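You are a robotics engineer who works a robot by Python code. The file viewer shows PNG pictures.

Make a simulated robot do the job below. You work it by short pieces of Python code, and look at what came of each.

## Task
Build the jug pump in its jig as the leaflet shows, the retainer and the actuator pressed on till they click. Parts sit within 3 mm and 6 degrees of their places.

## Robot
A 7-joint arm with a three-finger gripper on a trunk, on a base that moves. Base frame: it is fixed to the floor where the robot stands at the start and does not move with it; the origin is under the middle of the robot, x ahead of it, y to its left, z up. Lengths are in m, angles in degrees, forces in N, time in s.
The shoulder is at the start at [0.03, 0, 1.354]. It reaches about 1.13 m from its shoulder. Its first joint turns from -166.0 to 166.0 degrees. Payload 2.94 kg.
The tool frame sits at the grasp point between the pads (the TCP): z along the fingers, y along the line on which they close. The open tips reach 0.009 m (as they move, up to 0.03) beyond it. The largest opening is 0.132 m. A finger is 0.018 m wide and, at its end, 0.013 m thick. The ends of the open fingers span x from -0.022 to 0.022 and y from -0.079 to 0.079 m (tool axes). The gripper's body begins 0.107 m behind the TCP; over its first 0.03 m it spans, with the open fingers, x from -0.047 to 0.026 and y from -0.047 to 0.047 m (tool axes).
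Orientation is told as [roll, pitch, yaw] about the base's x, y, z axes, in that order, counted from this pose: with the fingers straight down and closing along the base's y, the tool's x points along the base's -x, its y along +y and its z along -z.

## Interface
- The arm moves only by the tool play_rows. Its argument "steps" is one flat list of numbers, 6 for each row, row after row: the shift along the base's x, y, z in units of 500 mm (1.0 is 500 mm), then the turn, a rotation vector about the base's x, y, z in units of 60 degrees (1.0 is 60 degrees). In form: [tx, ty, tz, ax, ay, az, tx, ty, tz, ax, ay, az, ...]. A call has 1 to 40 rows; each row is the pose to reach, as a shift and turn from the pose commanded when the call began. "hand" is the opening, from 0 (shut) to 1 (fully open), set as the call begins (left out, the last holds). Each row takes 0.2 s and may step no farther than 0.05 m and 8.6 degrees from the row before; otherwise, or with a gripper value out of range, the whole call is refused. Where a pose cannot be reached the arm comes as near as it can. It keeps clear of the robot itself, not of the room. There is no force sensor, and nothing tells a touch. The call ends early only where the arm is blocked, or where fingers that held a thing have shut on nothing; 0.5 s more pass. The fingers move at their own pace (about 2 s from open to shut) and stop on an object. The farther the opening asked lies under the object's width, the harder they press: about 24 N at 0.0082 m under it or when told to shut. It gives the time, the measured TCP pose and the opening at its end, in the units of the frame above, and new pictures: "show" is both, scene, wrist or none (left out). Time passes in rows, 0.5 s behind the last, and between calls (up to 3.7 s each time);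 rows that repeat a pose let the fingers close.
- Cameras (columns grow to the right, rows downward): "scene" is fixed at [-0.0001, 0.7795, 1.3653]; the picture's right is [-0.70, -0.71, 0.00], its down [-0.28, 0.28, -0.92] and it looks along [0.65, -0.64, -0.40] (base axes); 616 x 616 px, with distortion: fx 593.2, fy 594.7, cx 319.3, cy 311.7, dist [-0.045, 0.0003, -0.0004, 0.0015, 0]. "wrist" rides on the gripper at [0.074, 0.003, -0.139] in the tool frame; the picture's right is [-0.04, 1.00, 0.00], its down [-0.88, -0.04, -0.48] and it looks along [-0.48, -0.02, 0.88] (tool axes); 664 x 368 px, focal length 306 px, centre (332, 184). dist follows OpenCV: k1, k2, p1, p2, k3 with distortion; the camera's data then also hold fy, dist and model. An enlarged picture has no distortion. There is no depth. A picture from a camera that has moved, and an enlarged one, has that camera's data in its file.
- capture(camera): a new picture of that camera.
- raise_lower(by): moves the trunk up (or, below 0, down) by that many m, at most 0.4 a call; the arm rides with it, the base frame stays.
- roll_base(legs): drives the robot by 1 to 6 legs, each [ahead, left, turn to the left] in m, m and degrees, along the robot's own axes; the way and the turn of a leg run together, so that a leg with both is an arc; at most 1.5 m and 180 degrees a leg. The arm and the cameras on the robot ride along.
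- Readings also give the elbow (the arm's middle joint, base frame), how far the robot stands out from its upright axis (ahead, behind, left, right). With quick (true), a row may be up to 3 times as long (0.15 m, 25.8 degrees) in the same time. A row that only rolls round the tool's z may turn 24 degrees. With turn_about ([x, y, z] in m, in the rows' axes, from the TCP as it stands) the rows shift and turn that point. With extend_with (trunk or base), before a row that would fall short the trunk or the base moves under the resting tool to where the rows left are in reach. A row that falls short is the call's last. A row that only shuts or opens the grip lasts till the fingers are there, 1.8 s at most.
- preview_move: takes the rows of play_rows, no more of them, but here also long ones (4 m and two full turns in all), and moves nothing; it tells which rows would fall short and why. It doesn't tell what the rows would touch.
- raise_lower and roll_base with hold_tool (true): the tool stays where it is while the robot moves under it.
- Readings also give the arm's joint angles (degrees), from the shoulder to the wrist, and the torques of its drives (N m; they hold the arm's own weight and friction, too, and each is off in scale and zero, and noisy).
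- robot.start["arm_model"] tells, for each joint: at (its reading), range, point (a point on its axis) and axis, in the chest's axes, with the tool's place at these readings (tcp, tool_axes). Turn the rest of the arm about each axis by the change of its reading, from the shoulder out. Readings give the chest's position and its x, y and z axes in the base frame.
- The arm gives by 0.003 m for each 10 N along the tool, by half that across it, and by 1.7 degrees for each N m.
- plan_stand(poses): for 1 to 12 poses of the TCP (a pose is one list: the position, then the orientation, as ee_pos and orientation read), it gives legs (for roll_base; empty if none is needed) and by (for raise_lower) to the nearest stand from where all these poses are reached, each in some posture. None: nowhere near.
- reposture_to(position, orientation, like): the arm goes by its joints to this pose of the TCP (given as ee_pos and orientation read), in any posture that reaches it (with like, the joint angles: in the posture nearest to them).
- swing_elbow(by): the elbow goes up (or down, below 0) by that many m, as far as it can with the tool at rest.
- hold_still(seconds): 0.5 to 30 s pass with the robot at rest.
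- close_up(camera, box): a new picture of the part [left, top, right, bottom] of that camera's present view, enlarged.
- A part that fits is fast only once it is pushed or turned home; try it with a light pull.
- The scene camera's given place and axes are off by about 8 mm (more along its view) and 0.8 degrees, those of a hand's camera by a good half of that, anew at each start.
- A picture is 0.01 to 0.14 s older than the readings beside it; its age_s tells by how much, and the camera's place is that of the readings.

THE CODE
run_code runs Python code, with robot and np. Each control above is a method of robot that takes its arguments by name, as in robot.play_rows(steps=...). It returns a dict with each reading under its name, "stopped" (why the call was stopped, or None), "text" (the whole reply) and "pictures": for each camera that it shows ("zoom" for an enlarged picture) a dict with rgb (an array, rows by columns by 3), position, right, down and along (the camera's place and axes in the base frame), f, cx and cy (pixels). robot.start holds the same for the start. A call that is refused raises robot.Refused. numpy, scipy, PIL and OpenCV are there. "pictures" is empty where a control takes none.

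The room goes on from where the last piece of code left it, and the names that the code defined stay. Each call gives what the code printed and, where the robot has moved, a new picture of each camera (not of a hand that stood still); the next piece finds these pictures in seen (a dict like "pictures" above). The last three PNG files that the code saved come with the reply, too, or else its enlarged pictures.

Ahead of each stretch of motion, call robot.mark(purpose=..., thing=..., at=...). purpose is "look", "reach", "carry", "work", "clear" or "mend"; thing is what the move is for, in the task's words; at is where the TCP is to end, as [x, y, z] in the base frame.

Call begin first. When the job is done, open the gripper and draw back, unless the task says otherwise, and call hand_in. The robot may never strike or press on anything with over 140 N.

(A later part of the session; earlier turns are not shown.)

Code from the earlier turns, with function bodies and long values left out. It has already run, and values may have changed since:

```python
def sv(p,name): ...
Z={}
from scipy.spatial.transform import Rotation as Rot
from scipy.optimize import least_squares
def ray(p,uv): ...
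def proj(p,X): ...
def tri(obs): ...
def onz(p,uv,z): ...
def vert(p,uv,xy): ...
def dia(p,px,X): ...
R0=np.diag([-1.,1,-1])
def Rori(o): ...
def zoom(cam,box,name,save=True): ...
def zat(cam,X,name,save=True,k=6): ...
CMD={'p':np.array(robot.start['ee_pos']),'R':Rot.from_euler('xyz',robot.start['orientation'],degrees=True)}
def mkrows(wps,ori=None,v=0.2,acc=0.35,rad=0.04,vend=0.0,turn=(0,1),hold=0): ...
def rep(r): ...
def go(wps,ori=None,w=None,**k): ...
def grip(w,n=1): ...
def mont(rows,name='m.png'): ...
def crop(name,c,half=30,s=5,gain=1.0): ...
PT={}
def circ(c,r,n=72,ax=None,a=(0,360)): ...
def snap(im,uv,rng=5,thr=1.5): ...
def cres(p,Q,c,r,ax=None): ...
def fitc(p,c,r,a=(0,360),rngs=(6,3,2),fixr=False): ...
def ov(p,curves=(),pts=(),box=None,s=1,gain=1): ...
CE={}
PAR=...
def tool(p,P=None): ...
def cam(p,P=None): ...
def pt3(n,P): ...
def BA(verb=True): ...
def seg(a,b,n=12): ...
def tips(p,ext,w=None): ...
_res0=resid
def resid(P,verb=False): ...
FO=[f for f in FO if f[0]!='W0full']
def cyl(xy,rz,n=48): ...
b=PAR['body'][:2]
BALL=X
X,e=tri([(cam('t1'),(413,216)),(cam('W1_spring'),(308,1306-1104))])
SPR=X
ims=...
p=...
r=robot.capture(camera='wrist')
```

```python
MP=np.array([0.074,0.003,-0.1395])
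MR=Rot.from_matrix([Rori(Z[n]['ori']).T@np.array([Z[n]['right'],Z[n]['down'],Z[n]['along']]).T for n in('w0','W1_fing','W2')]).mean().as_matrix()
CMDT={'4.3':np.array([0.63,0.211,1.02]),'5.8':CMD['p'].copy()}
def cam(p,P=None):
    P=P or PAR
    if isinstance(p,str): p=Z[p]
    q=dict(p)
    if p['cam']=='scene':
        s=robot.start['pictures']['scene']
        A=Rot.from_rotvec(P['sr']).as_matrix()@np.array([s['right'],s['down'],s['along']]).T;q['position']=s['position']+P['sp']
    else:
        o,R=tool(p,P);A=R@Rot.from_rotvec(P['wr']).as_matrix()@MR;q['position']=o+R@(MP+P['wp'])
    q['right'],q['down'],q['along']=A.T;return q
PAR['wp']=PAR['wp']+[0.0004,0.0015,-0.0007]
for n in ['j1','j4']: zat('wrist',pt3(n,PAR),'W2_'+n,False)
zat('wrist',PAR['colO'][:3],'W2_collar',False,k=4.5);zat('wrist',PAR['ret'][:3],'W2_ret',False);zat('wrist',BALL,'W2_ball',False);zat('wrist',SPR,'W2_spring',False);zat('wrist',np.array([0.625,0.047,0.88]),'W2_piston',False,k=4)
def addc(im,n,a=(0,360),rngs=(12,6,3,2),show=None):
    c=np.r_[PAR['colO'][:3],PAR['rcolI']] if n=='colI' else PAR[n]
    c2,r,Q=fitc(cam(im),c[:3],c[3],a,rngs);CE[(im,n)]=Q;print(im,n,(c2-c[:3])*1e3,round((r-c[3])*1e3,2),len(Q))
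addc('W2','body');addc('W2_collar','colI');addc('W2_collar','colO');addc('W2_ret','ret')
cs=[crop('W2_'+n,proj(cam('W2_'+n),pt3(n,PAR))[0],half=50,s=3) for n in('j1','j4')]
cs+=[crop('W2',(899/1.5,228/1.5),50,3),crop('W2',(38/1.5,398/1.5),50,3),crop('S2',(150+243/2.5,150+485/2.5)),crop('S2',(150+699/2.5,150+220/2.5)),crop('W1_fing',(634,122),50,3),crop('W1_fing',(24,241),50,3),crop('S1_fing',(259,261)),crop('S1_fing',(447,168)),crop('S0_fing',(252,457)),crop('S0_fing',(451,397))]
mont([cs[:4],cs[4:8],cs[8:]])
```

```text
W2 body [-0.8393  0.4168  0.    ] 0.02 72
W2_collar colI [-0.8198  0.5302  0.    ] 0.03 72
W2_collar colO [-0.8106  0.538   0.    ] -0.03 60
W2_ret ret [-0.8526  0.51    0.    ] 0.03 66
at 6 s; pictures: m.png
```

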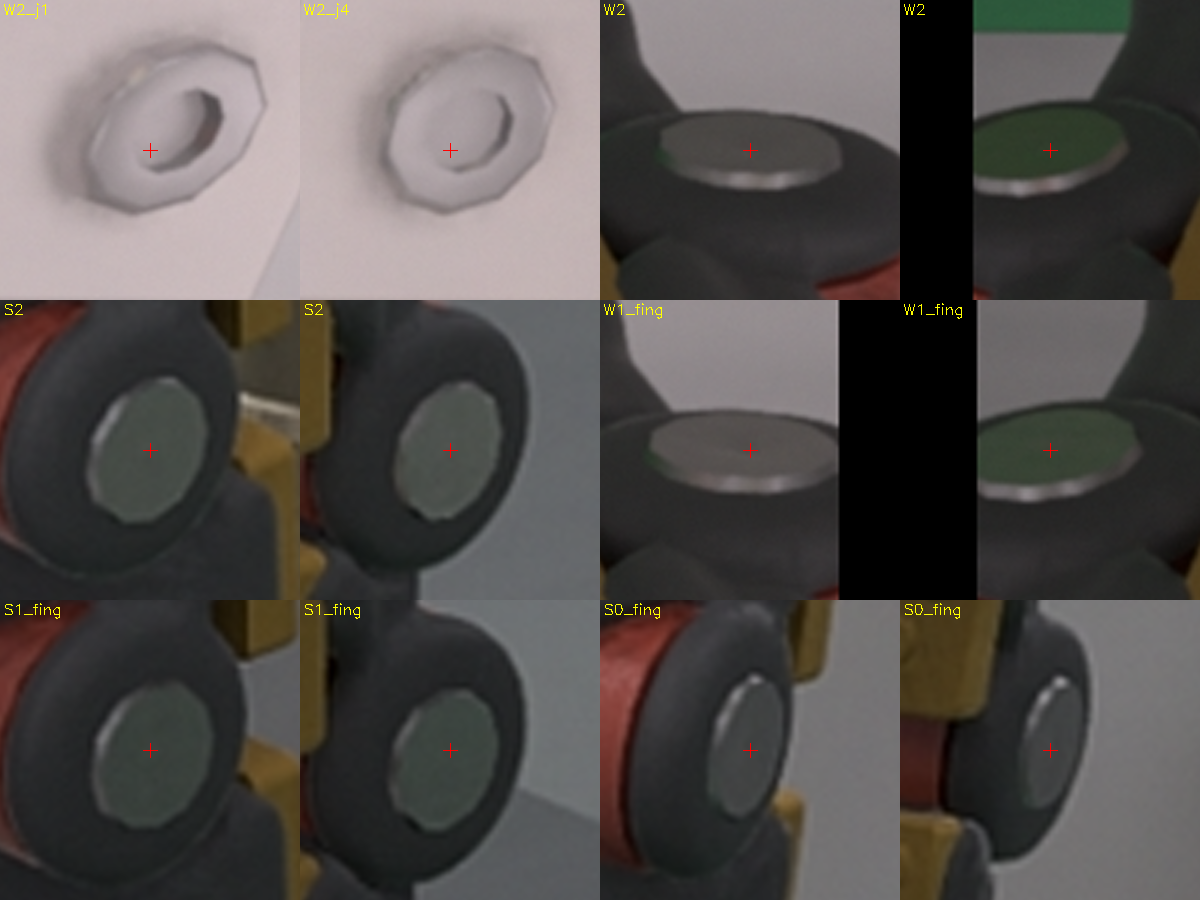

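```python
PT[('W2_j1','j1')]=proj(cam('W2_j1'),pt3('j1',PAR))[0]+[30/3,-20/3]
PT[('W2_j4','j4')]=proj(cam('W2_j4'),pt3('j4',PAR))[0]+[23/3,-19/3]
FO=[('S1_fing',1,(260,262)),('S1_fing',-1,(446.6,170)),('W1_fing',1,(632,120)),('W1_fing',-1,(24,239.7)),('S0_fing',1,(251.4,457)),('S0_fing',-1,(451.6,396.4)),('w0',1,(371,249)),
('W2',1,(899/1.5,228/1.5-3)),('W2',-1,(38/1.5-2,398/1.5-2.5)),('S2',1,(150+243/2.5,150+485/2.5+.4)),('S2',-1,(150+699/2.5,150+220/2.5))]
CAMT={'0.0':Z['w0']['position'],'4.3':Z['W1_fing']['position'],'5.8':Z['W2']['position']}
EET={'0.0':Z['w0'],'4.3':Z['W1_fing'],'5.8':Z['W2']}
PAR['off']=np.zeros(3)
def resid(P,verb=False):
    r=[_res0(P,verb),(P['zs']-0.8342)/0.0001,(P['hx']-0.0103)/0.0003]
    for t,p in EET.items():
        o,R=tool(p,P)
        r.append((o+R@MP-CAMT[t])/0.001)
        if t in CMDT: r.append((o-CMDT[t]-P['off'])/0.0005)
    return np.concatenate(r)
BA(True)
for t,p in EET.items(): print(t,tool(p)[0],CMDT.get(t))
```

```text
cost 14.179081227135594
S0_s1 s1 [-0.  -0.6]
S0_s2 s2 [-0.2  0.2]
S0_s3 s3 [ 0.2 -0.1]
S0_s4 s4 [-0.1  0.5]
S0_j1 j1 [-0.2 -0.3]
S0_j2 j2 [-0.   0.2]
S0_j3 j3 [-0.4 -0. ]
S0_j4 j4 [-0.3 -0.3]
W0_s1 s1 [-0.  -0.1]
W0_s2 s2 [ 0.  -0.1]
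W1_s3 s3 [-0.   0.1]
W1_j1 j1 [-0.2 -0.3]
W1_j4 j4 [ 0.3 -0. ]
W2_j1 j1 [0.1 0.1]
W2_j4 j4 [-0.5 -0.1]
S0_body body -0.35 0.45
W1_body body 0.11 0.11
S0_jig jig -0.01 0.19
W1_jig jig 0.07 0.53
S0_ret colO -0.09 0.11
S0_ret colI 0.13 0.13
W0_collar colO 0.15 0.14
W0_collar colI -0.3 0.13
W1_collar colO 0.02 0.2
W1_collar colI -0.0 0.2
S0_ret ret -0.02 0.12
W0_ret ret -0.41 0.12
W1_ret ret 0.08 0.21
W2 body -0.02 0.22
W2_collar colI 0.12 0.23
W2_collar colO -0.07 0.24
W2_ret ret 0.11 0.17
S1_fing 1 [ 0.3 -0.2]
S1_fing -1 [0.3 0.4]
W1_fing 1 [0.3 0.6]
W1_fing -1 [ 0.3 -0.3]
S0_fing 1 [-0.1 -0.9]
S0_fing -1 [-0.2  0.3]
w0 1 [ 0.2 -1.2]
W2 1 [-0.2  0.9]
W2 -1 [-0.5 -0.2]
S2 1 [-0.1 -0.4]
S2 -1 [-0.1  1.1]
sp [-0.0026 -0.0011  0.0018] +- [0.0021 0.0014 0.0017]
sr [-0.0087 -0.0004  0.0031] +- [0.0011 0.0016 0.0018]
wp [ 0.0011 -0.0025  0.001 ] +- [0.0004 0.0002 0.0006]
wr [-0.0008 -0.0012  0.0016] +- [0.0013 0.002  0.0014]
hx [0.0103] +- [0.0003]
dy [0.0125] +- [0.0003]
zs [0.8342] +- [0.0001]
zj [0.8402] +- [0.0003]
rcolI [0.0153] +- [0.]
s1 [0.5011 0.0037] +- [0.0006 0.0005]
s2 [0.5157 0.255 ] +- [0.0006 0.0005]
s3 [0.6673 0.2462] +- [0.0007 0.0005]
s4 [ 0.6527 -0.0051] +- [0.0008 0.0005]
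j1 [0.6231 0.434 ] +- [0.0007 0.0007]
j2 [0.5412 0.4387] +- [0.0007 0.0007]
j3 [0.5354 0.3369] +- [0.0006 0.0005]
j4 [0.6173 0.3322] +- [0.0007 0.0005]
body [0.6291 0.2074 0.9448 0.0119] +- [0.0005 0.0004 0.0004 0.    ]
jig [0.5793 0.3855 0.9375 0.0156] +- [0.0006 0.0006 0.0004 0.0001]
colO [0.5584 0.1184 0.8518 0.0232] +- [0.0006 0.0004 0.0002 0.    ]
ret [0.5528 0.178  0.8568 0.0074] +- [0.0006 0.0004 0.0002 0.    ]
e0.0 [ 0.0001 -0.0001 -0.0002  0.0007 -0.0005 -0.0001] +- [0.0005 0.0005 0.0005 0.0012 0.0014 0.0012]
e4.3 [-0.0003  0.0002  0.0001 -0.0005  0.0005  0.0002] +- [0.0004 0.0004 0.0004 0.0011 0.0012 0.0011]
k4.3 [ 0.0001 -0.0071] +- [0.0003 0.0006]
k0.0 [-0.0001 -0.028 ] +- [0.0004 0.0007]
off [-0.0008  0.0013  0.0011] +- [0.0005 0.0005 0.0005]
e5.8 [ 0.0006 -0.0002  0.0004 -0.0009  0.0005  0.0001] +- [0.0004 0.0004 0.0004 0.0011 0.0013 0.0011]
k5.8 [ 0.    -0.007] +- [0.0003 0.0006]
0.0 [ 0.4749 -0.2494  1.1817] None
4.3 [0.6295 0.2125 1.021 ] [0.63  0.211 1.02 ]
5.8 [0.6284 0.2071 0.9522] [0.6295 0.206  0.951 ]
at 6 s; pictures: none, as the robot has not moved
```

```python
grip(0.018)
zat('scene',np.array([0.629,0.207,0.93]),'S3',False); zoom('wrist',[265,100,415,183],'W3',False)
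sv({'rgb':ov(cam('S3'),[cyl(PAR['body'],[(0.015,0.9448),(0.019,0.9272),(0.019,0.9242),(0.015,0.872)])],box=[108,108,508,558],s=2,gain=1.3)},'a.png')
zoom('wrist',[250,110,430,210],'W3',False)
sv({'rgb':ov(cam('W3'),[circ(PAR['body'][:3],PAR['body'][3])],s=1.5)},'b.png')
```

```text
t 6.9 ee [0.6286, 0.2092, 0.9521] ori [-0.2, 0.1, -0.1] w 0.0293 stopped None | cmd [0.6295 0.206  0.951 ] tq [-0.04, -35.97, -20.82, -7.73, 0.06, -0.05, -0.07] q [-19.1, 42.0, 28.9, 77.4, -0.1, 31.5, 19.3]
at 7 s; pictures: scene, wrist, a.png, b.png
```

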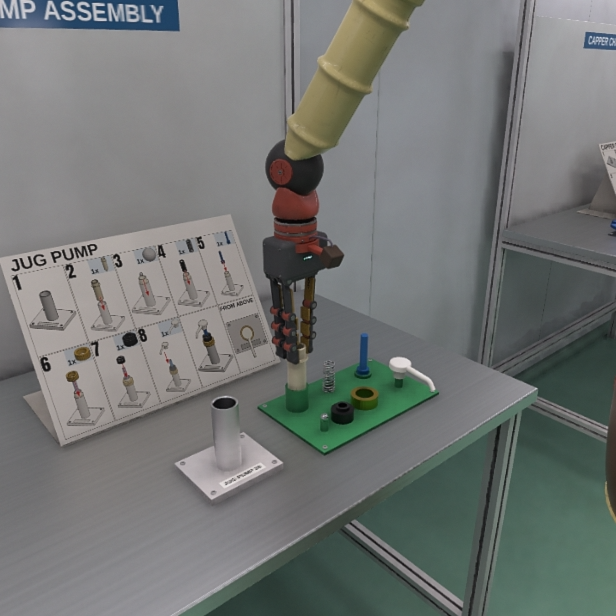

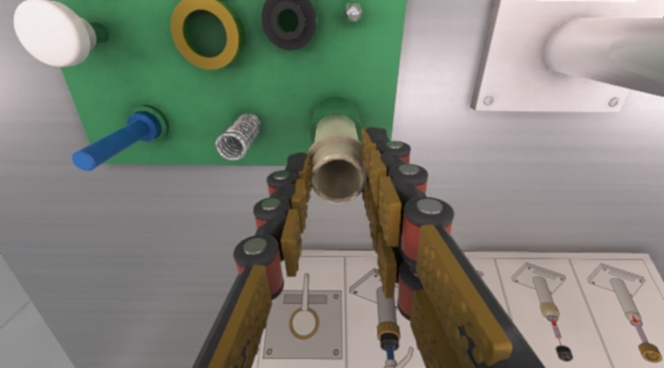

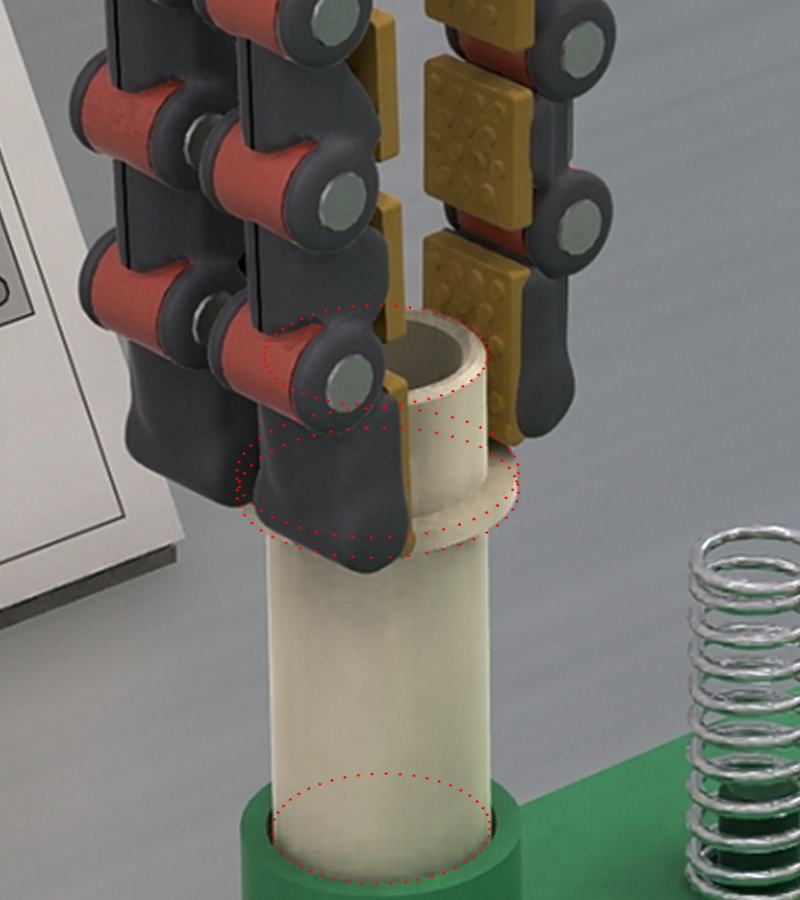

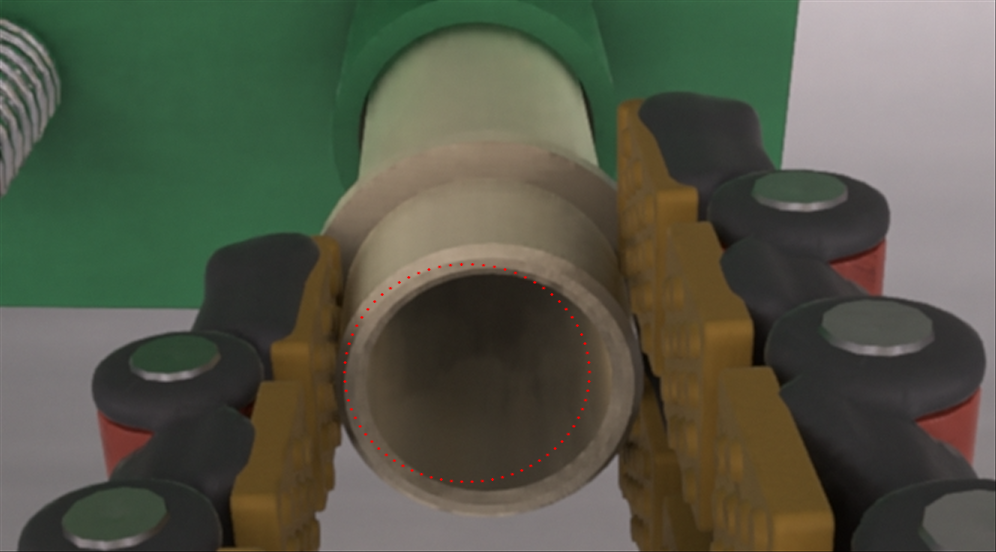

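```python
robot.mark(purpose='carry',thing='pump body',at=[0.579,0.385,0.967])
go([[0.6295,0.206,1.092],[0.5800,0.3840,1.092],[0.5800,0.3840,1.072]],rad=[(0.075,0.06),(0.04,0.015)],v=0.18,acc=0.25)
zat('scene',np.array([0.579,0.3855,1.0]),'S4',True,k=5); zoom('wrist',[255,55,425,205],'W4',True)
```

```text
t 10.0 ee [0.5781, 0.3853, 1.0735] ori [-0.1, 0.1, -0.1] w 0.0293 stopped None | cmd [0.58  0.384 1.072] tq [-0.54, -35.0, -22.4, -10.49, -0.06, 0.01, -0.01] q [-35.1, 35.8, 23.8, 76.1, 0.0, 44.2, 35.2]
at 10 s; pictures: scene, wrist, S4.png, W4.png
```

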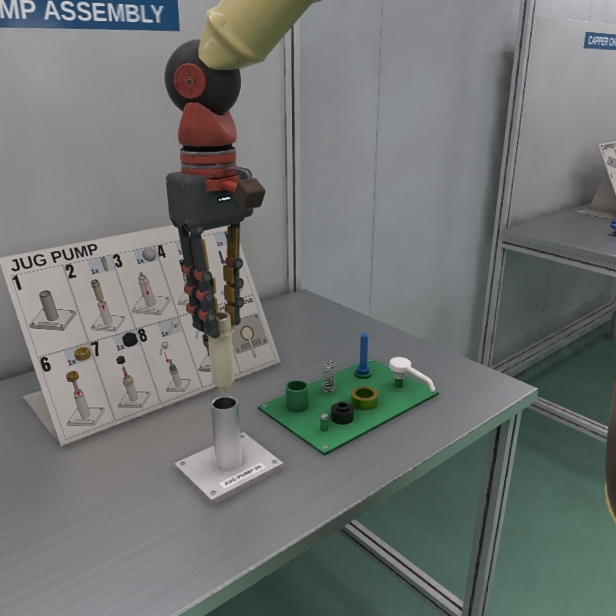

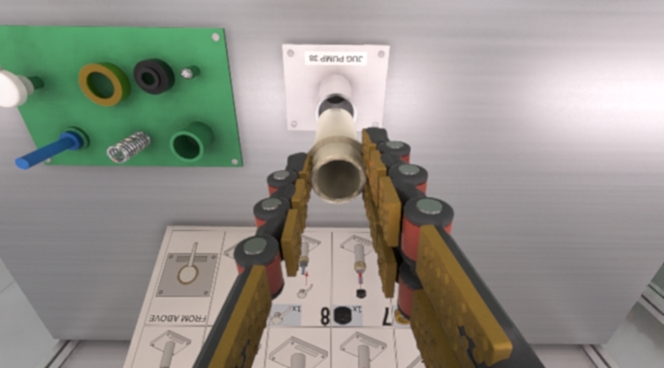

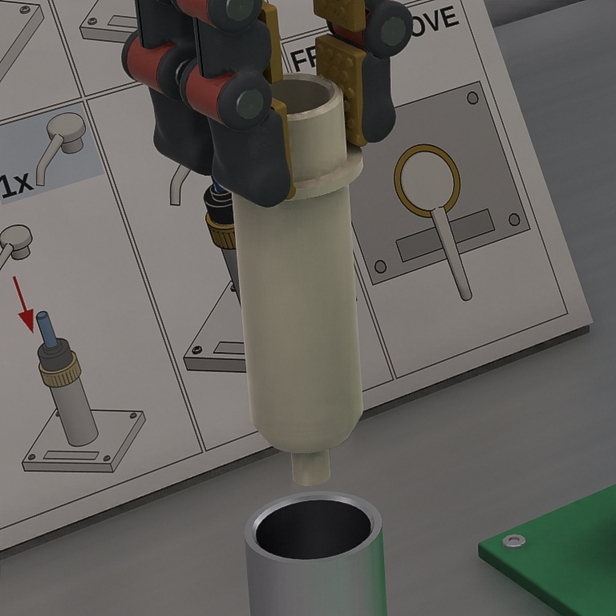

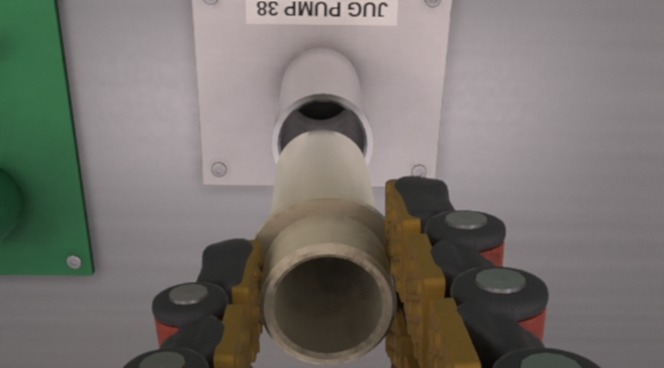

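```python
def reg(name):
    p=Z[name];t='%.1f'%p['t'];CAMT[t]=p['position'];EET[t]=p;CMDT[t]=CMD['p'].copy()
    Rc=Rot.from_rotvec(DRO).as_matrix()@CMD['R'].as_matrix()@R0
    PAR['e'+t]=np.r_[CMD['p']+PAR['off']-p['ee'],Rot.from_matrix(Rc@Rori(p['ori']).T).as_rotvec()]
DRO=np.mean([Rot.from_matrix(tool(EET[t])[1]@R0.T).as_rotvec() for t in('4.3','5.8')],0);print(DRO)
reg('W4')
cs=[]
for n in ['j1','j2','j3','j4','s2','s3']:
    zat('wrist',pt3(n,PAR),'W4_'+n,False);cs.append(crop('W4_'+n,proj(cam('W4_'+n),pt3(n,PAR))[0]))
zat('wrist',PAR['colO'][:3],'W4_collar',False);zat('wrist',PAR['ret'][:3],'W4_ret',False);zat('wrist',PAR['jig'][:3]+[0,0,0.02],'W4_jig',False)
addc('W4_collar','colI');addc('W4_collar','colO');addc('W4_ret','ret')
zat('scene',np.array([0.579,0.3855,1.05]),'S4f',False);zat('scene',np.array([0.579,0.3855,0.99]),'S4b',False)
def knk(im,s,kz=-0.0071):
    p=cam(im);o,R=tool(p);return proj(p,o+R@np.array([PAR['hx'][0]+(0.013 if s>0 else 0),s*(p['w']/2+PAR['dy'][0]),kz]))[0]
cs+=[crop('S4f',knk('S4f',1)),crop('S4f',knk('S4f',-1))]
mont([cs[:4],cs[4:]])
def sil(p,xy,r,z0,z1,n=25):
    d=np.array(xy[:2])-p['position'][:2];D=np.linalg.norm(d);d/=D;l=np.array([-d[1],d[0]])
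    c=np.sqrt(1-(r/D)**2)
    return [seg(np.r_[xy[:2]+s*r*c*l-d*r*r/D,z0],np.r_[xy[:2]+s*r*c*l-d*r*r/D,z1],n) for s in(1,-1)]
def axis_off(im,xy,r,z0,z1,rng=10,n=25):
    p=cam(im);xy=np.array(xy[:2]);d=xy-p['position'][:2];D=np.linalg.norm(d);d/=D;l=np.array([-d[1],d[0]]);out=[]
    for S in sil(p,xy,r,z0,z1,n):
        Q=snap(p['rgb'],proj(p,S),rng,thr=0.8);A=[];zz=[]
        for q in Q:
            o,v=ray(p,q);A.append(np.arctan2(v[:2]@l,v[:2]@d));zz.append(vert(p,q,xy)[2])
        A=np.array(A)*D*1e3;zz=(np.array(zz)-z0)/(z1-z0)
        s=least_squares(lambda x:x[0]*(1-zz)+x[1]*zz-A,[np.median(A)]*2,loss='cauchy',f_scale=0.1);out.append(s.x)
    m=(out[0]+out[1])/2;print(im,'dir',l.round(2),'offset mm at z0,z1',m.round(2),'radius',(D*1e3*np.sin((out[0]-out[1])/2/D/1e3)).round(2));return l,m
JX=PAR['jig'][:2]
axis_off('S4b',JX,0.015,0.985,1.035);axis_off('W4_jig',JX,0.015,0.99,1.02,rng=14);axis_off('S0_jig',JX,0.019,0.88,0.93)
mont([[ov(cam('W4_jig'),[cyl(JX,[(0.0156,0.9375),(0.019,0.939)]),cyl(JX,[(0.015,0.978)])],s=1.5)]],'a.png')
mont([[ov(cam('S4b'),[cyl(JX,[(0.0156,0.9375),(0.019,0.939)]),cyl(JX,[(0.015,0.978),(0.005,0.9545),(0.019,1.0455)])],s=1.5)]],'b.png')
```

```text
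[-0.0007  0.0014 -0.0016]
W4_collar colI [1.0658 0.4208 0.    ] 0.02 72
W4_collar colO [1.059  0.4486 0.    ] -0.04 72
W4_ret ret [1.0557 0.328  0.    ] -0.04 72
S4b dir [0.56 0.83] offset mm at z0,z1 [-0.25  0.05] radius [15.01 15.04]
W4_jig dir [0.01 1.  ] offset mm at z0,z1 [-0.29 -0.09] radius [14.75 14.74]
S0_jig dir [0.56 0.83] offset mm at z0,z1 [0.   0.01] radius [18.58 18.57]
at 10 s; pictures: m.png, a.png, b.png
```

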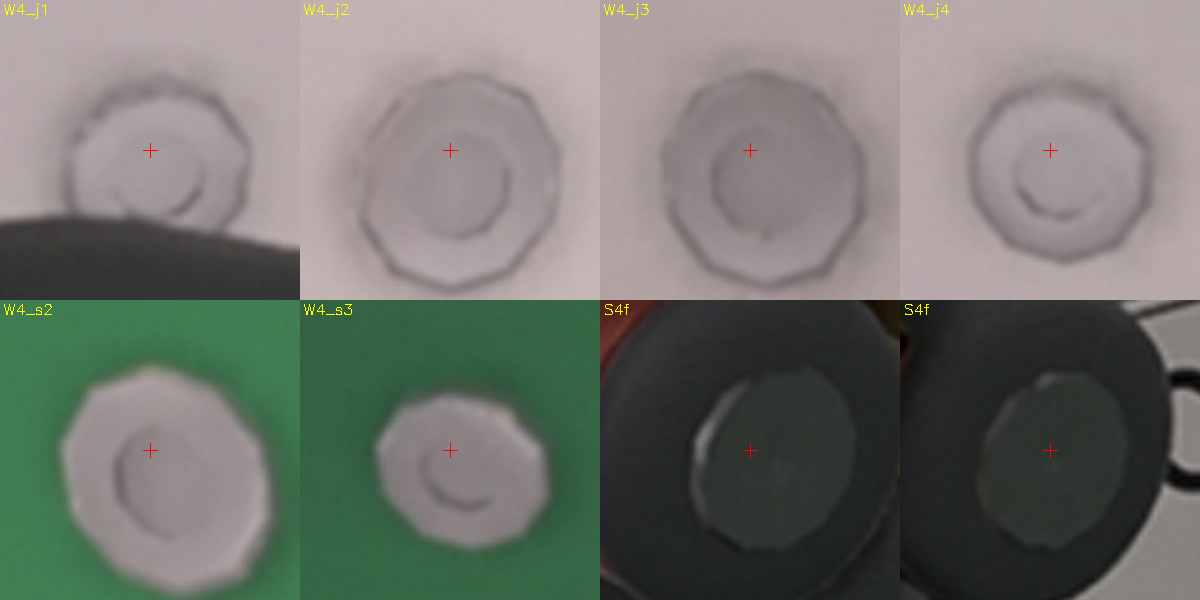

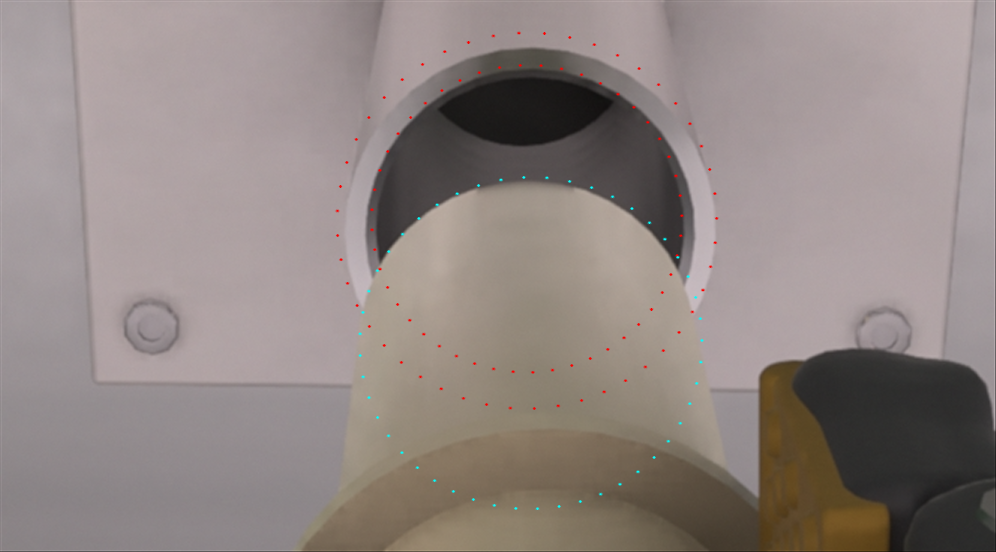

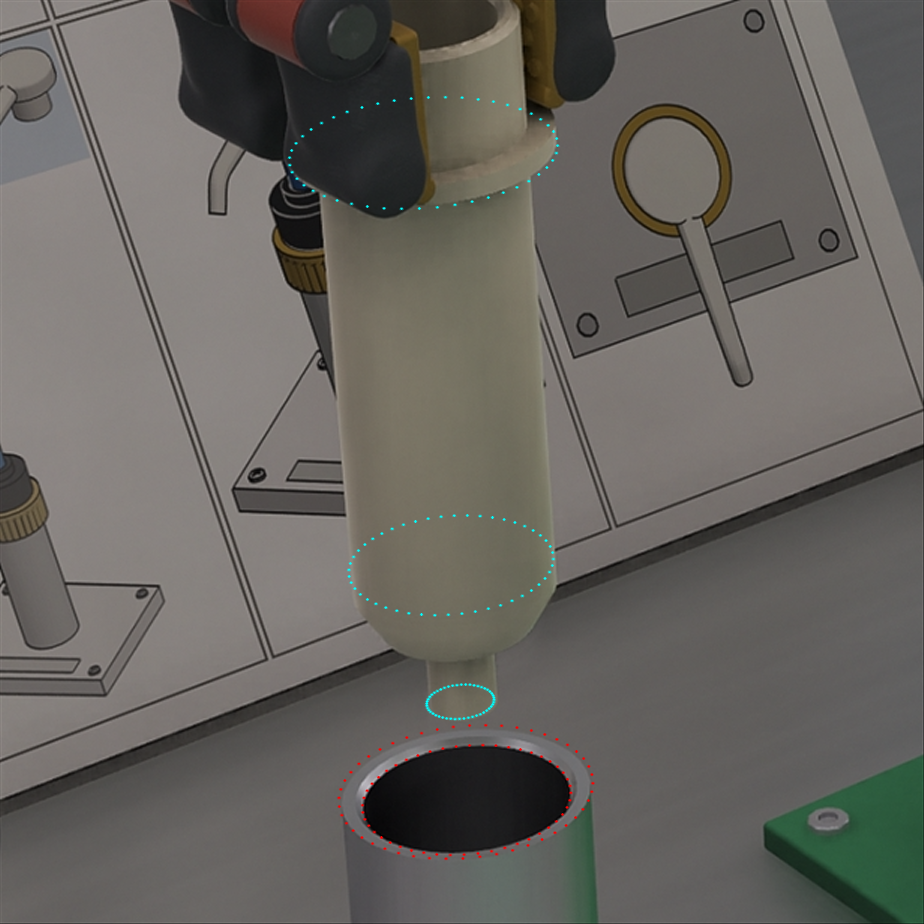

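```python
for n,d in zip(['j1','j2','j3','j4','s2','s3'],[(8,26),(11,36),(13,34),(11,25),(17,33),(13,21)]):
    PT[('W4_'+n,n)]=proj(cam('W4_'+n),pt3(n,PAR))[0]+np.array(d)/5
FO+=[('S4f',1,tuple(knk('S4f',1)+[30/5,8/5])),('S4f',-1,tuple(knk('S4f',-1)+[9/5,10/5]))]
BA(False)
for t,p in EET.items(): print(t,tool(p)[0],tool(p)[0]-CMDT.get(t,0),Rot.from_matrix(tool(p)[1]@R0.T).as_rotvec(degrees=True))
JX=PAR['jig'][:2].copy()
axis_off('S4b',JX,0.015,0.975,1.035);axis_off('W4_jig',JX,0.015,0.985,1.02,rng=14);
print(fitc(cam('W4_jig'),np.r_[JX,0.939],0.0186,a=(115,245),rngs=(6,3,2))[:2])
```

```text
cost 17.201774171309594
sp [-0.0017 -0.0003  0.002 ] +- [0.0016 0.001  0.0015]
sr [-0.0089  0.0002  0.0021] +- [0.001  0.0014 0.0014]
wp [ 0.001  -0.0025  0.0011] +- [0.0004 0.0002 0.0006]
wr [-0.0012 -0.0004  0.0019] +- [0.0011 0.0016 0.0012]
hx [0.0103] +- [0.0003]
dy [0.0125] +- [0.0003]
zs [0.8342] +- [0.0001]
zj [0.8402] +- [0.0003]
rcolI [0.0154] +- [0.]
s1 [0.5008 0.0038] +- [0.0006 0.0004]
s2 [0.5156 0.2552] +- [0.0005 0.0004]
s3 [0.6672 0.2463] +- [0.0006 0.0004]
s4 [ 0.6524 -0.0051] +- [0.0007 0.0004]
j1 [0.6231 0.4341] +- [0.0006 0.0005]
j2 [0.5414 0.4389] +- [0.0006 0.0005]
j3 [0.5355 0.3371] +- [0.0005 0.0004]
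j4 [0.6172 0.3324] +- [0.0006 0.0004]
body [0.629  0.2075 0.9447 0.0119] +- [0.0005 0.0003 0.0003 0.    ]
jig [0.5793 0.3856 0.9375 0.0156] +- [0.0005 0.0004 0.0003 0.    ]
colO [0.5582 0.1185 0.8518 0.0232] +- [0.0005 0.0003 0.0002 0.    ]
ret [0.5527 0.1781 0.8568 0.0074] +- [0.0005 0.0003 0.0002 0.    ]
e0.0 [ 0.     -0.0001 -0.0001  0.0006 -0.0006 -0.0003] +- [0.0005 0.0005 0.0004 0.0011 0.0013 0.0011]
e4.3 [-0.0003  0.0003  0.0002 -0.0005  0.0004  0.0001] +- [0.0003 0.0003 0.0003 0.001  0.0011 0.0009]
k4.3 [ 0.0002 -0.0069] +- [0.0003 0.0006]
k0.0 [-0.0001 -0.028 ] +- [0.0004 0.0006]
off [-0.0011  0.0013  0.0012] +- [0.0004 0.0004 0.0004]
e5.8 [ 0.0005 -0.0001  0.0004 -0.0009  0.0005  0.    ] +- [0.0003 0.0003 0.0003 0.001  0.0012 0.0009]
k5.8 [ 0.0001 -0.0069] +- [0.0003 0.0006]
e10.0 [ 0.0004 -0.     -0.0003  0.0001  0.0005 -0.    ] +- [0.0004 0.0004 0.0004 0.0011 0.0013 0.0009]
k10.0 [-0.0004 -0.0068] +- [0.0004 0.0007]
0.0 [ 0.4748 -0.2494  1.1818] [ 0.4748 -0.2494  1.1818] [ 0.1344  0.066  -0.0192]
4.3 [0.6295 0.2126 1.0211] [-0.0005  0.0016  0.0011] [-0.0278  0.0236 -0.0927]
5.8 [0.6283 0.2072 0.9522] [-0.0012  0.0012  0.0012] [-0.0513  0.1258 -0.0983]
10.0 [0.5785 0.3853 1.0732] [-0.0015  0.0013  0.0012] [-0.0956  0.1288 -0.1027]
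S4b dir [0.56 0.83] offset mm at z0,z1 [-0.31  0.13] radius [14.97 15.04]
W4_jig dir [0.01 1.  ] offset mm at z0,z1 [-0.61 -0.32] radius [14.94 14.87]
(array([0.5794, 0.3856, 0.939 ]), np.float64(0.018608579876228635))
at 10 s; pictures: none, as the robot has not moved
```

```python
go([[0.5796,0.3845,1.05],[0.5796,0.3844,0.9655]],rad=0.01,v=0.07,acc=0.15)
zat('scene',np.array([0.579,0.3855,0.95]),'S5',False)
mont([[ov(cam('S5'),[cyl(JX,[(0.019,0.939)])],box=[150,150,466,466],s=2.5,gain=1.3)]],'a.png')
```

```text
t 12.5 ee [0.5791, 0.3854, 0.9673] ori [-0.2, 0.2, -0.1] w 0.0293 stopped None | cmd [0.5796 0.3844 0.9655] tq [-0.42, -37.65, -22.23, -9.17, 0.05, -0.03, -0.04] q [-35.1, 44.7, 26.5, 71.8, -0.1, 36.8, 35.2]
at 12 s; pictures: scene, wrist, a.png
```

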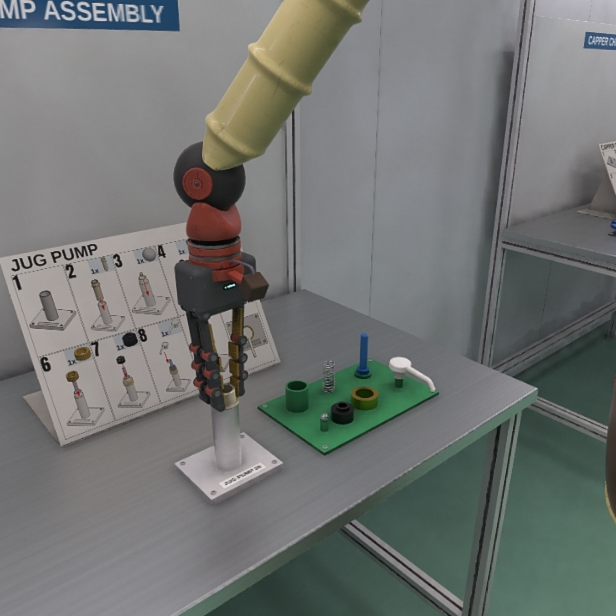

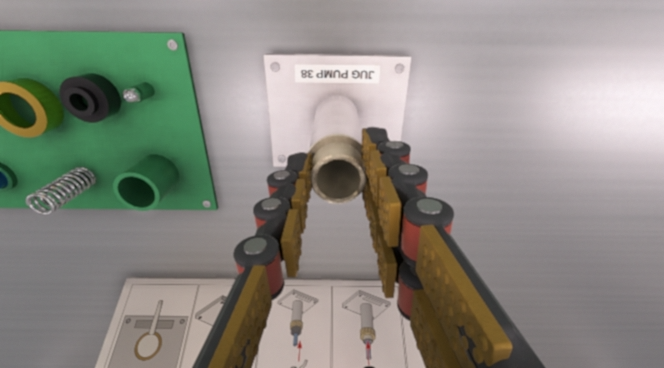

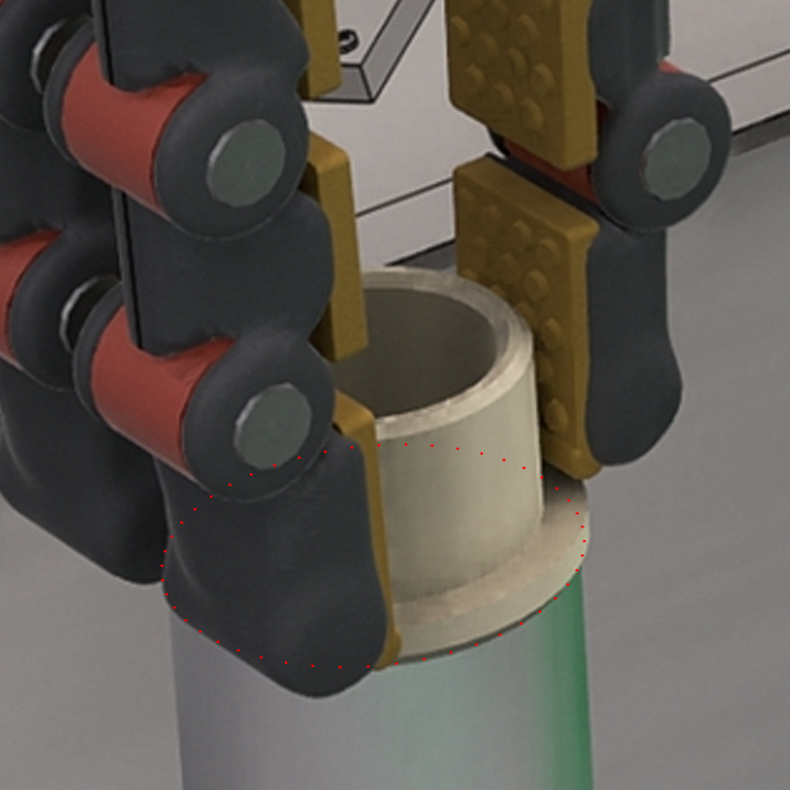

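```python
zat('wrist',BALL,'W5_ball',False);reg('W5_ball')
zat('scene',BALL,'S5_ball',False)
BALL,e=tri([(cam('t1'),(389.5,514)),(cam('W1_ball'),(979-664,436-368)),(cam('t3'),(213,198))]);print(BALL,e)
def sph(p,c,r): return circ(c,r,ax=c-p['position'],n=36)
p=cam('S5_ball');a=ov(p,[sph(p,BALL,0.006),cyl(BALL,[(0.0062,0.8505),(0.0062,0.833)],24)],box=[258,268,358,418],s=6,gain=1.5)
p=cam('S5');b=ov(p,[tips(p,0.0225)],box=[265,280,415,430],s=6,gain=1.5)
mont([[a,b]],'a.png')
ims=[]
for n in ['W0_ball','W2_ball','W5_ball']:
    p=cam(n);u,v=proj(p,BALL)[0];ims.append(ov(p,[sph(p,BALL,0.006),cyl(BALL,[(0.0062,0.8505),(0.0062,0.833)],24)],box=[u-100,v-100,u+100,v+100],s=2.5,gain=1.3))
mont([ims],'b.png')
```

```text
[0.5497 0.2219 0.8554] [np.float64(0.00019705296032603841), np.float64(9.639335472382952e-05), np.float64(0.00021017238512721425)]
at 12 s; pictures: a.png, b.png
```

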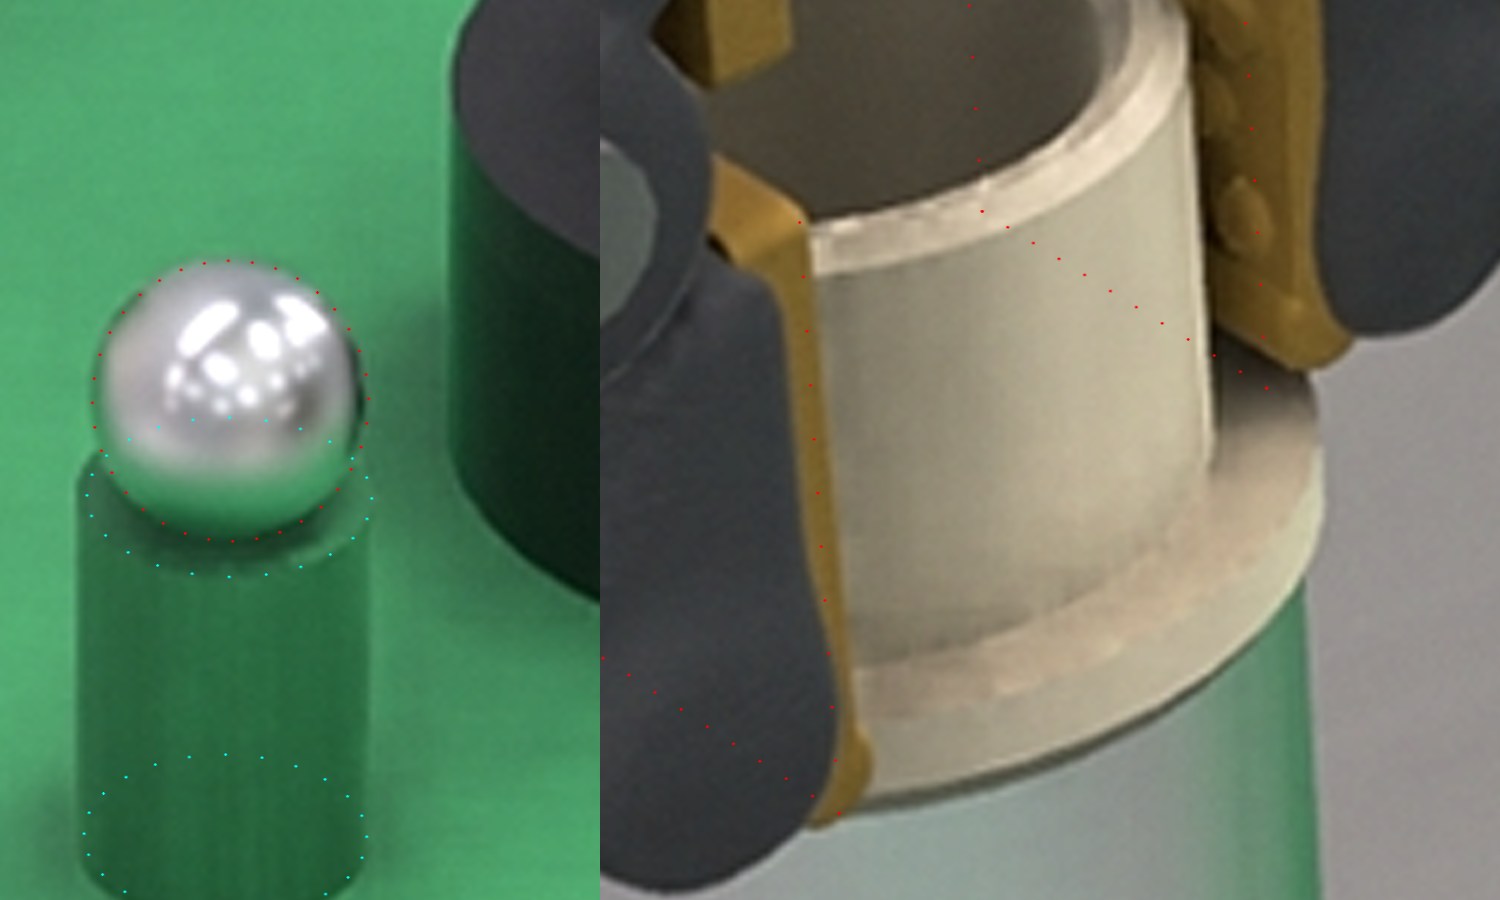

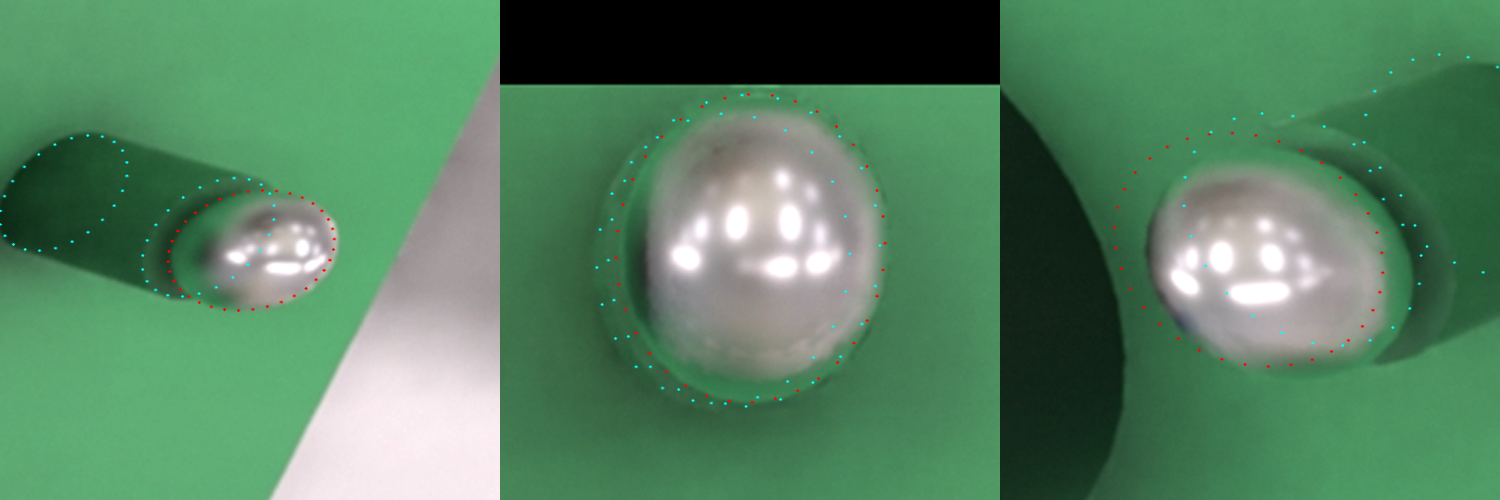

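```python
robot.mark(purpose='clear',thing='pump body',at=[0.579,0.385,0.967])
grip(0.042)
robot.mark(purpose='reach',thing='ball',at=[0.550,0.221,0.872])
go([[0.5796,0.3844,1.015],[0.5509,0.2199,0.99],[0.5509,0.2199,0.905]],rad=[(0.03,0.04),(0.08,0.07)],v=0.18,acc=0.25)
zat('scene',BALL+[0,0,0.02],'S6',False);zoom('wrist',[265,90,425,179],'W6',False);reg('W6')
zat('scene',np.r_[JX,0.95],'S6_body',False)
zat('wrist',PAR['colO'][:3],'W6_collar',False,k=3.5);zat('wrist',PAR['ret'][:3],'W6_ret',False);zat('wrist',pt3('s2',PAR),'W6_s2',False)
addc('W6_collar','colI');addc('W6_collar','colO');addc('W6_ret','ret',rngs=(16,8,4,2))
mont([[crop('W6_s2',proj(cam('W6_s2'),pt3('s2',PAR))[0],50,3),crop('S6',knk('S6',1,-0.0065)),crop('S6',knk('S6',-1,-0.0065))]])
mont([[ov(cam('S6_body'),[cyl(JX,[(0.019,0.939),(0.0119,0.9593)])],box=[180,180,436,436],s=3,gain=1.3)]],'a.png')
```

```text
t 13.2 ee [0.5793, 0.3857, 0.9678] ori [-0.1, 0.1, -0.1] w 0.042 stopped None | cmd [0.5796 0.3844 0.9655] tq [-0.23, -37.24, -22.02, -9.45, 0.03, 0.02, -0.04] q [-35.1, 44.7, 26.5, 71.9, 0.0, 36.7, 35.2]
t 15.9 ee [0.5504, 0.2217, 0.9065] ori [-0.1, 0.1, -0.1] w 0.042 stopped None | cmd [0.5509 0.2199 0.905 ] tq [-0.03, -32.85, -19.39, -5.89, -0.15, -0.03, -0.02] q [-23.0, 38.9, 35.9, 83.4, -0.1, 21.6, 23.2]
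W6_collar colI [0.4062 0.4435 0.    ] -0.03 72
W6_collar colO [0.416  0.4597 0.    ] -0.02 72
W6_ret ret [0.4259 0.3974 0.    ] -0.01 53
at 16 s; pictures: scene, wrist, m.png, a.png
```

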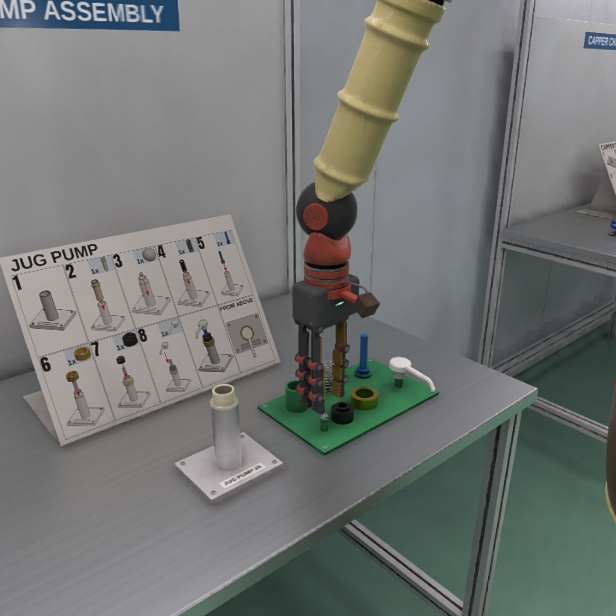

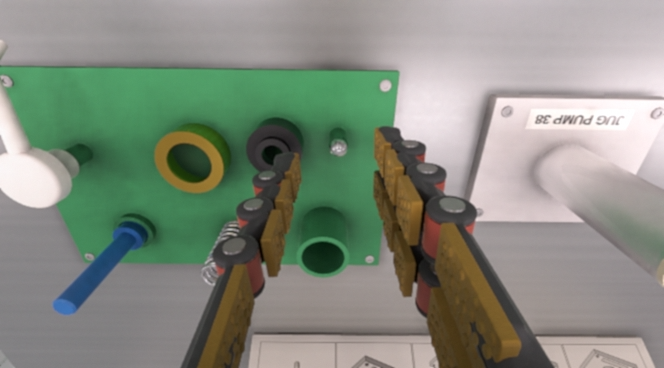

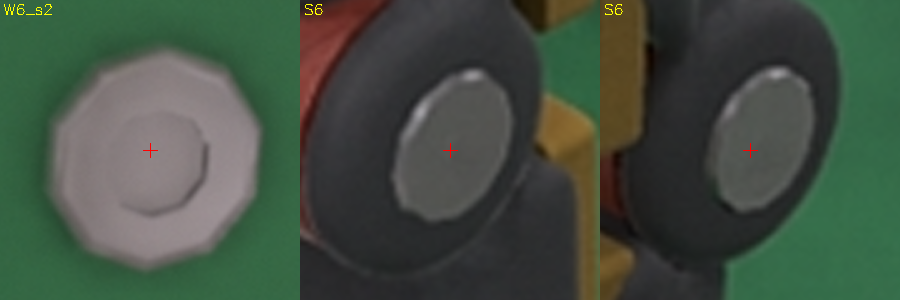

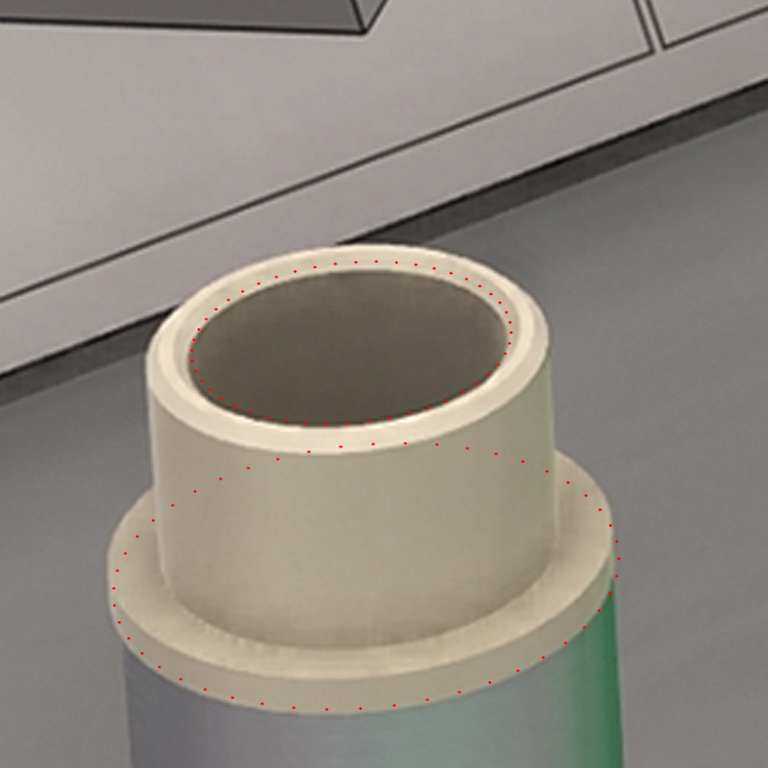

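```python
PT[('W6_s2','s2')]=proj(cam('W6_s2'),pt3('s2',PAR))[0]+[6/3,12/3]
FO+=[('S6',1,tuple(knk('S6',1,-0.0065)+[5/5,-2/5])),('S6',-1,tuple(knk('S6',-1,-0.0065)+[12/5,-8/5]))]
def BA(verb=False):
    for f in FO: PAR.setdefault('k%.1f'%Z[f[0]]['t'],np.array([0,-0.007]))
    ks=list(PAR);ix=np.cumsum([0]+[len(PAR[k]) for k in ks])
    un=lambda x:{k:x[ix[i]:ix[i+1]]/1e3 for i,k in enumerate(ks)}
    s=least_squares(lambda x:resid(un(x)),np.concatenate([PAR[k] for k in ks])*1e3,method='lm')
    PAR.update(un(s.x));print('cost',s.cost,'jig',PAR['jig'],'off',PAR['off'])
    if verb: resid(PAR,True)
    for t,p in EET.items(): print(t,tool(p)[0],tool(p)[0]-CMDT.get(t,0),Rot.from_matrix(tool(p)[1]@R0.T).as_rotvec(degrees=True).round(2),PAR.get('k'+t))
BA()
BALL,e=tri([(cam('t1'),(389.5,514)),(cam('W1_ball'),(979-664,436-368)),(cam('t3'),(213,198))]);print(BALL)
off=tool(Z['W6'])[0]-CMD['p']
tgt=np.array([BALL[0],BALL[1]-0.0007,0.8724])-off;print(tgt)
assert np.linalg.norm(tgt-[0.5509,0.2199,0.8712])<0.002
zat('wrist',np.array([0.554,0.03,0.88]),'W6_act',False,k=4);zoom('wrist',[0,30,150,220],'W6_spout',False);zat('wrist',np.array([0.625,0.047,0.91]),'W6_pistop',False);zat('wrist',np.array([0.625,0.047,0.84]),'W6_pisbot',False)
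go([tgt],w=0.022,v=0.04,acc=0.1)
zat('scene',BALL+[0,0,0.01],'S7',False);zoom('wrist',[280,120,400,187],'W7',False);reg('W7')
p=cam('S7');mont([[ov(p,[sph(p,BALL,0.006),tips(p,0.0216)],box=[180,200,436,456],s=3,gain=1.3)]],'a.png')
p=cam('W7');mont([[ov(p,[sph(p,BALL,0.006),tips(p,0.0216)],s=1.5,gain=1.2)]],'b.png')
```

```text
cost 21.18838499560662 jig [0.5797 0.3857 0.9375 0.0156] off [-0.0009  0.0013  0.0014]
0.0 [ 0.4749 -0.2493  1.1818] [ 0.4749 -0.2493  1.1818] [ 0.14  0.07 -0.02] [-0.0001 -0.0278]
4.3 [0.6297 0.2127 1.0213] [-0.0003  0.0017  0.0013] [-0.03  0.01 -0.1 ] [ 0.0001 -0.0067]
5.8 [0.6286 0.2073 0.9524] [-0.0009  0.0013  0.0014] [-0.05  0.11 -0.1 ] [ 0.0001 -0.0067]
10.0 [0.5787 0.3853 1.0733] [-0.0013  0.0013  0.0013] [-0.1   0.11 -0.1 ] [-0.0004 -0.0066]
12.5 [0.5789 0.3856 0.967 ] [-0.0007  0.0012  0.0015] [-0.21  0.2  -0.1 ] None
15.9 [0.5498 0.2211 0.9065] [-0.0011  0.0012  0.0015] [-0.09  0.15 -0.12] [ 0.0002 -0.0065]
[0.5501 0.2221 0.8554]
[0.5512 0.2202 0.8709]
t 17.7 ee [0.5512, 0.2211, 0.871] ori [-0.2, 0.2, -0.1] w 0.0218 stopped None | cmd [0.5512 0.2202 0.8709] tq [-0.08, -34.07, -18.63, -5.36, -0.02, -0.07, -0.05] q [-23.0, 43.0, 36.4, 80.7, -0.2, 19.9, 23.3]
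at 18 s; pictures: scene, wrist, a.png, b.png
```

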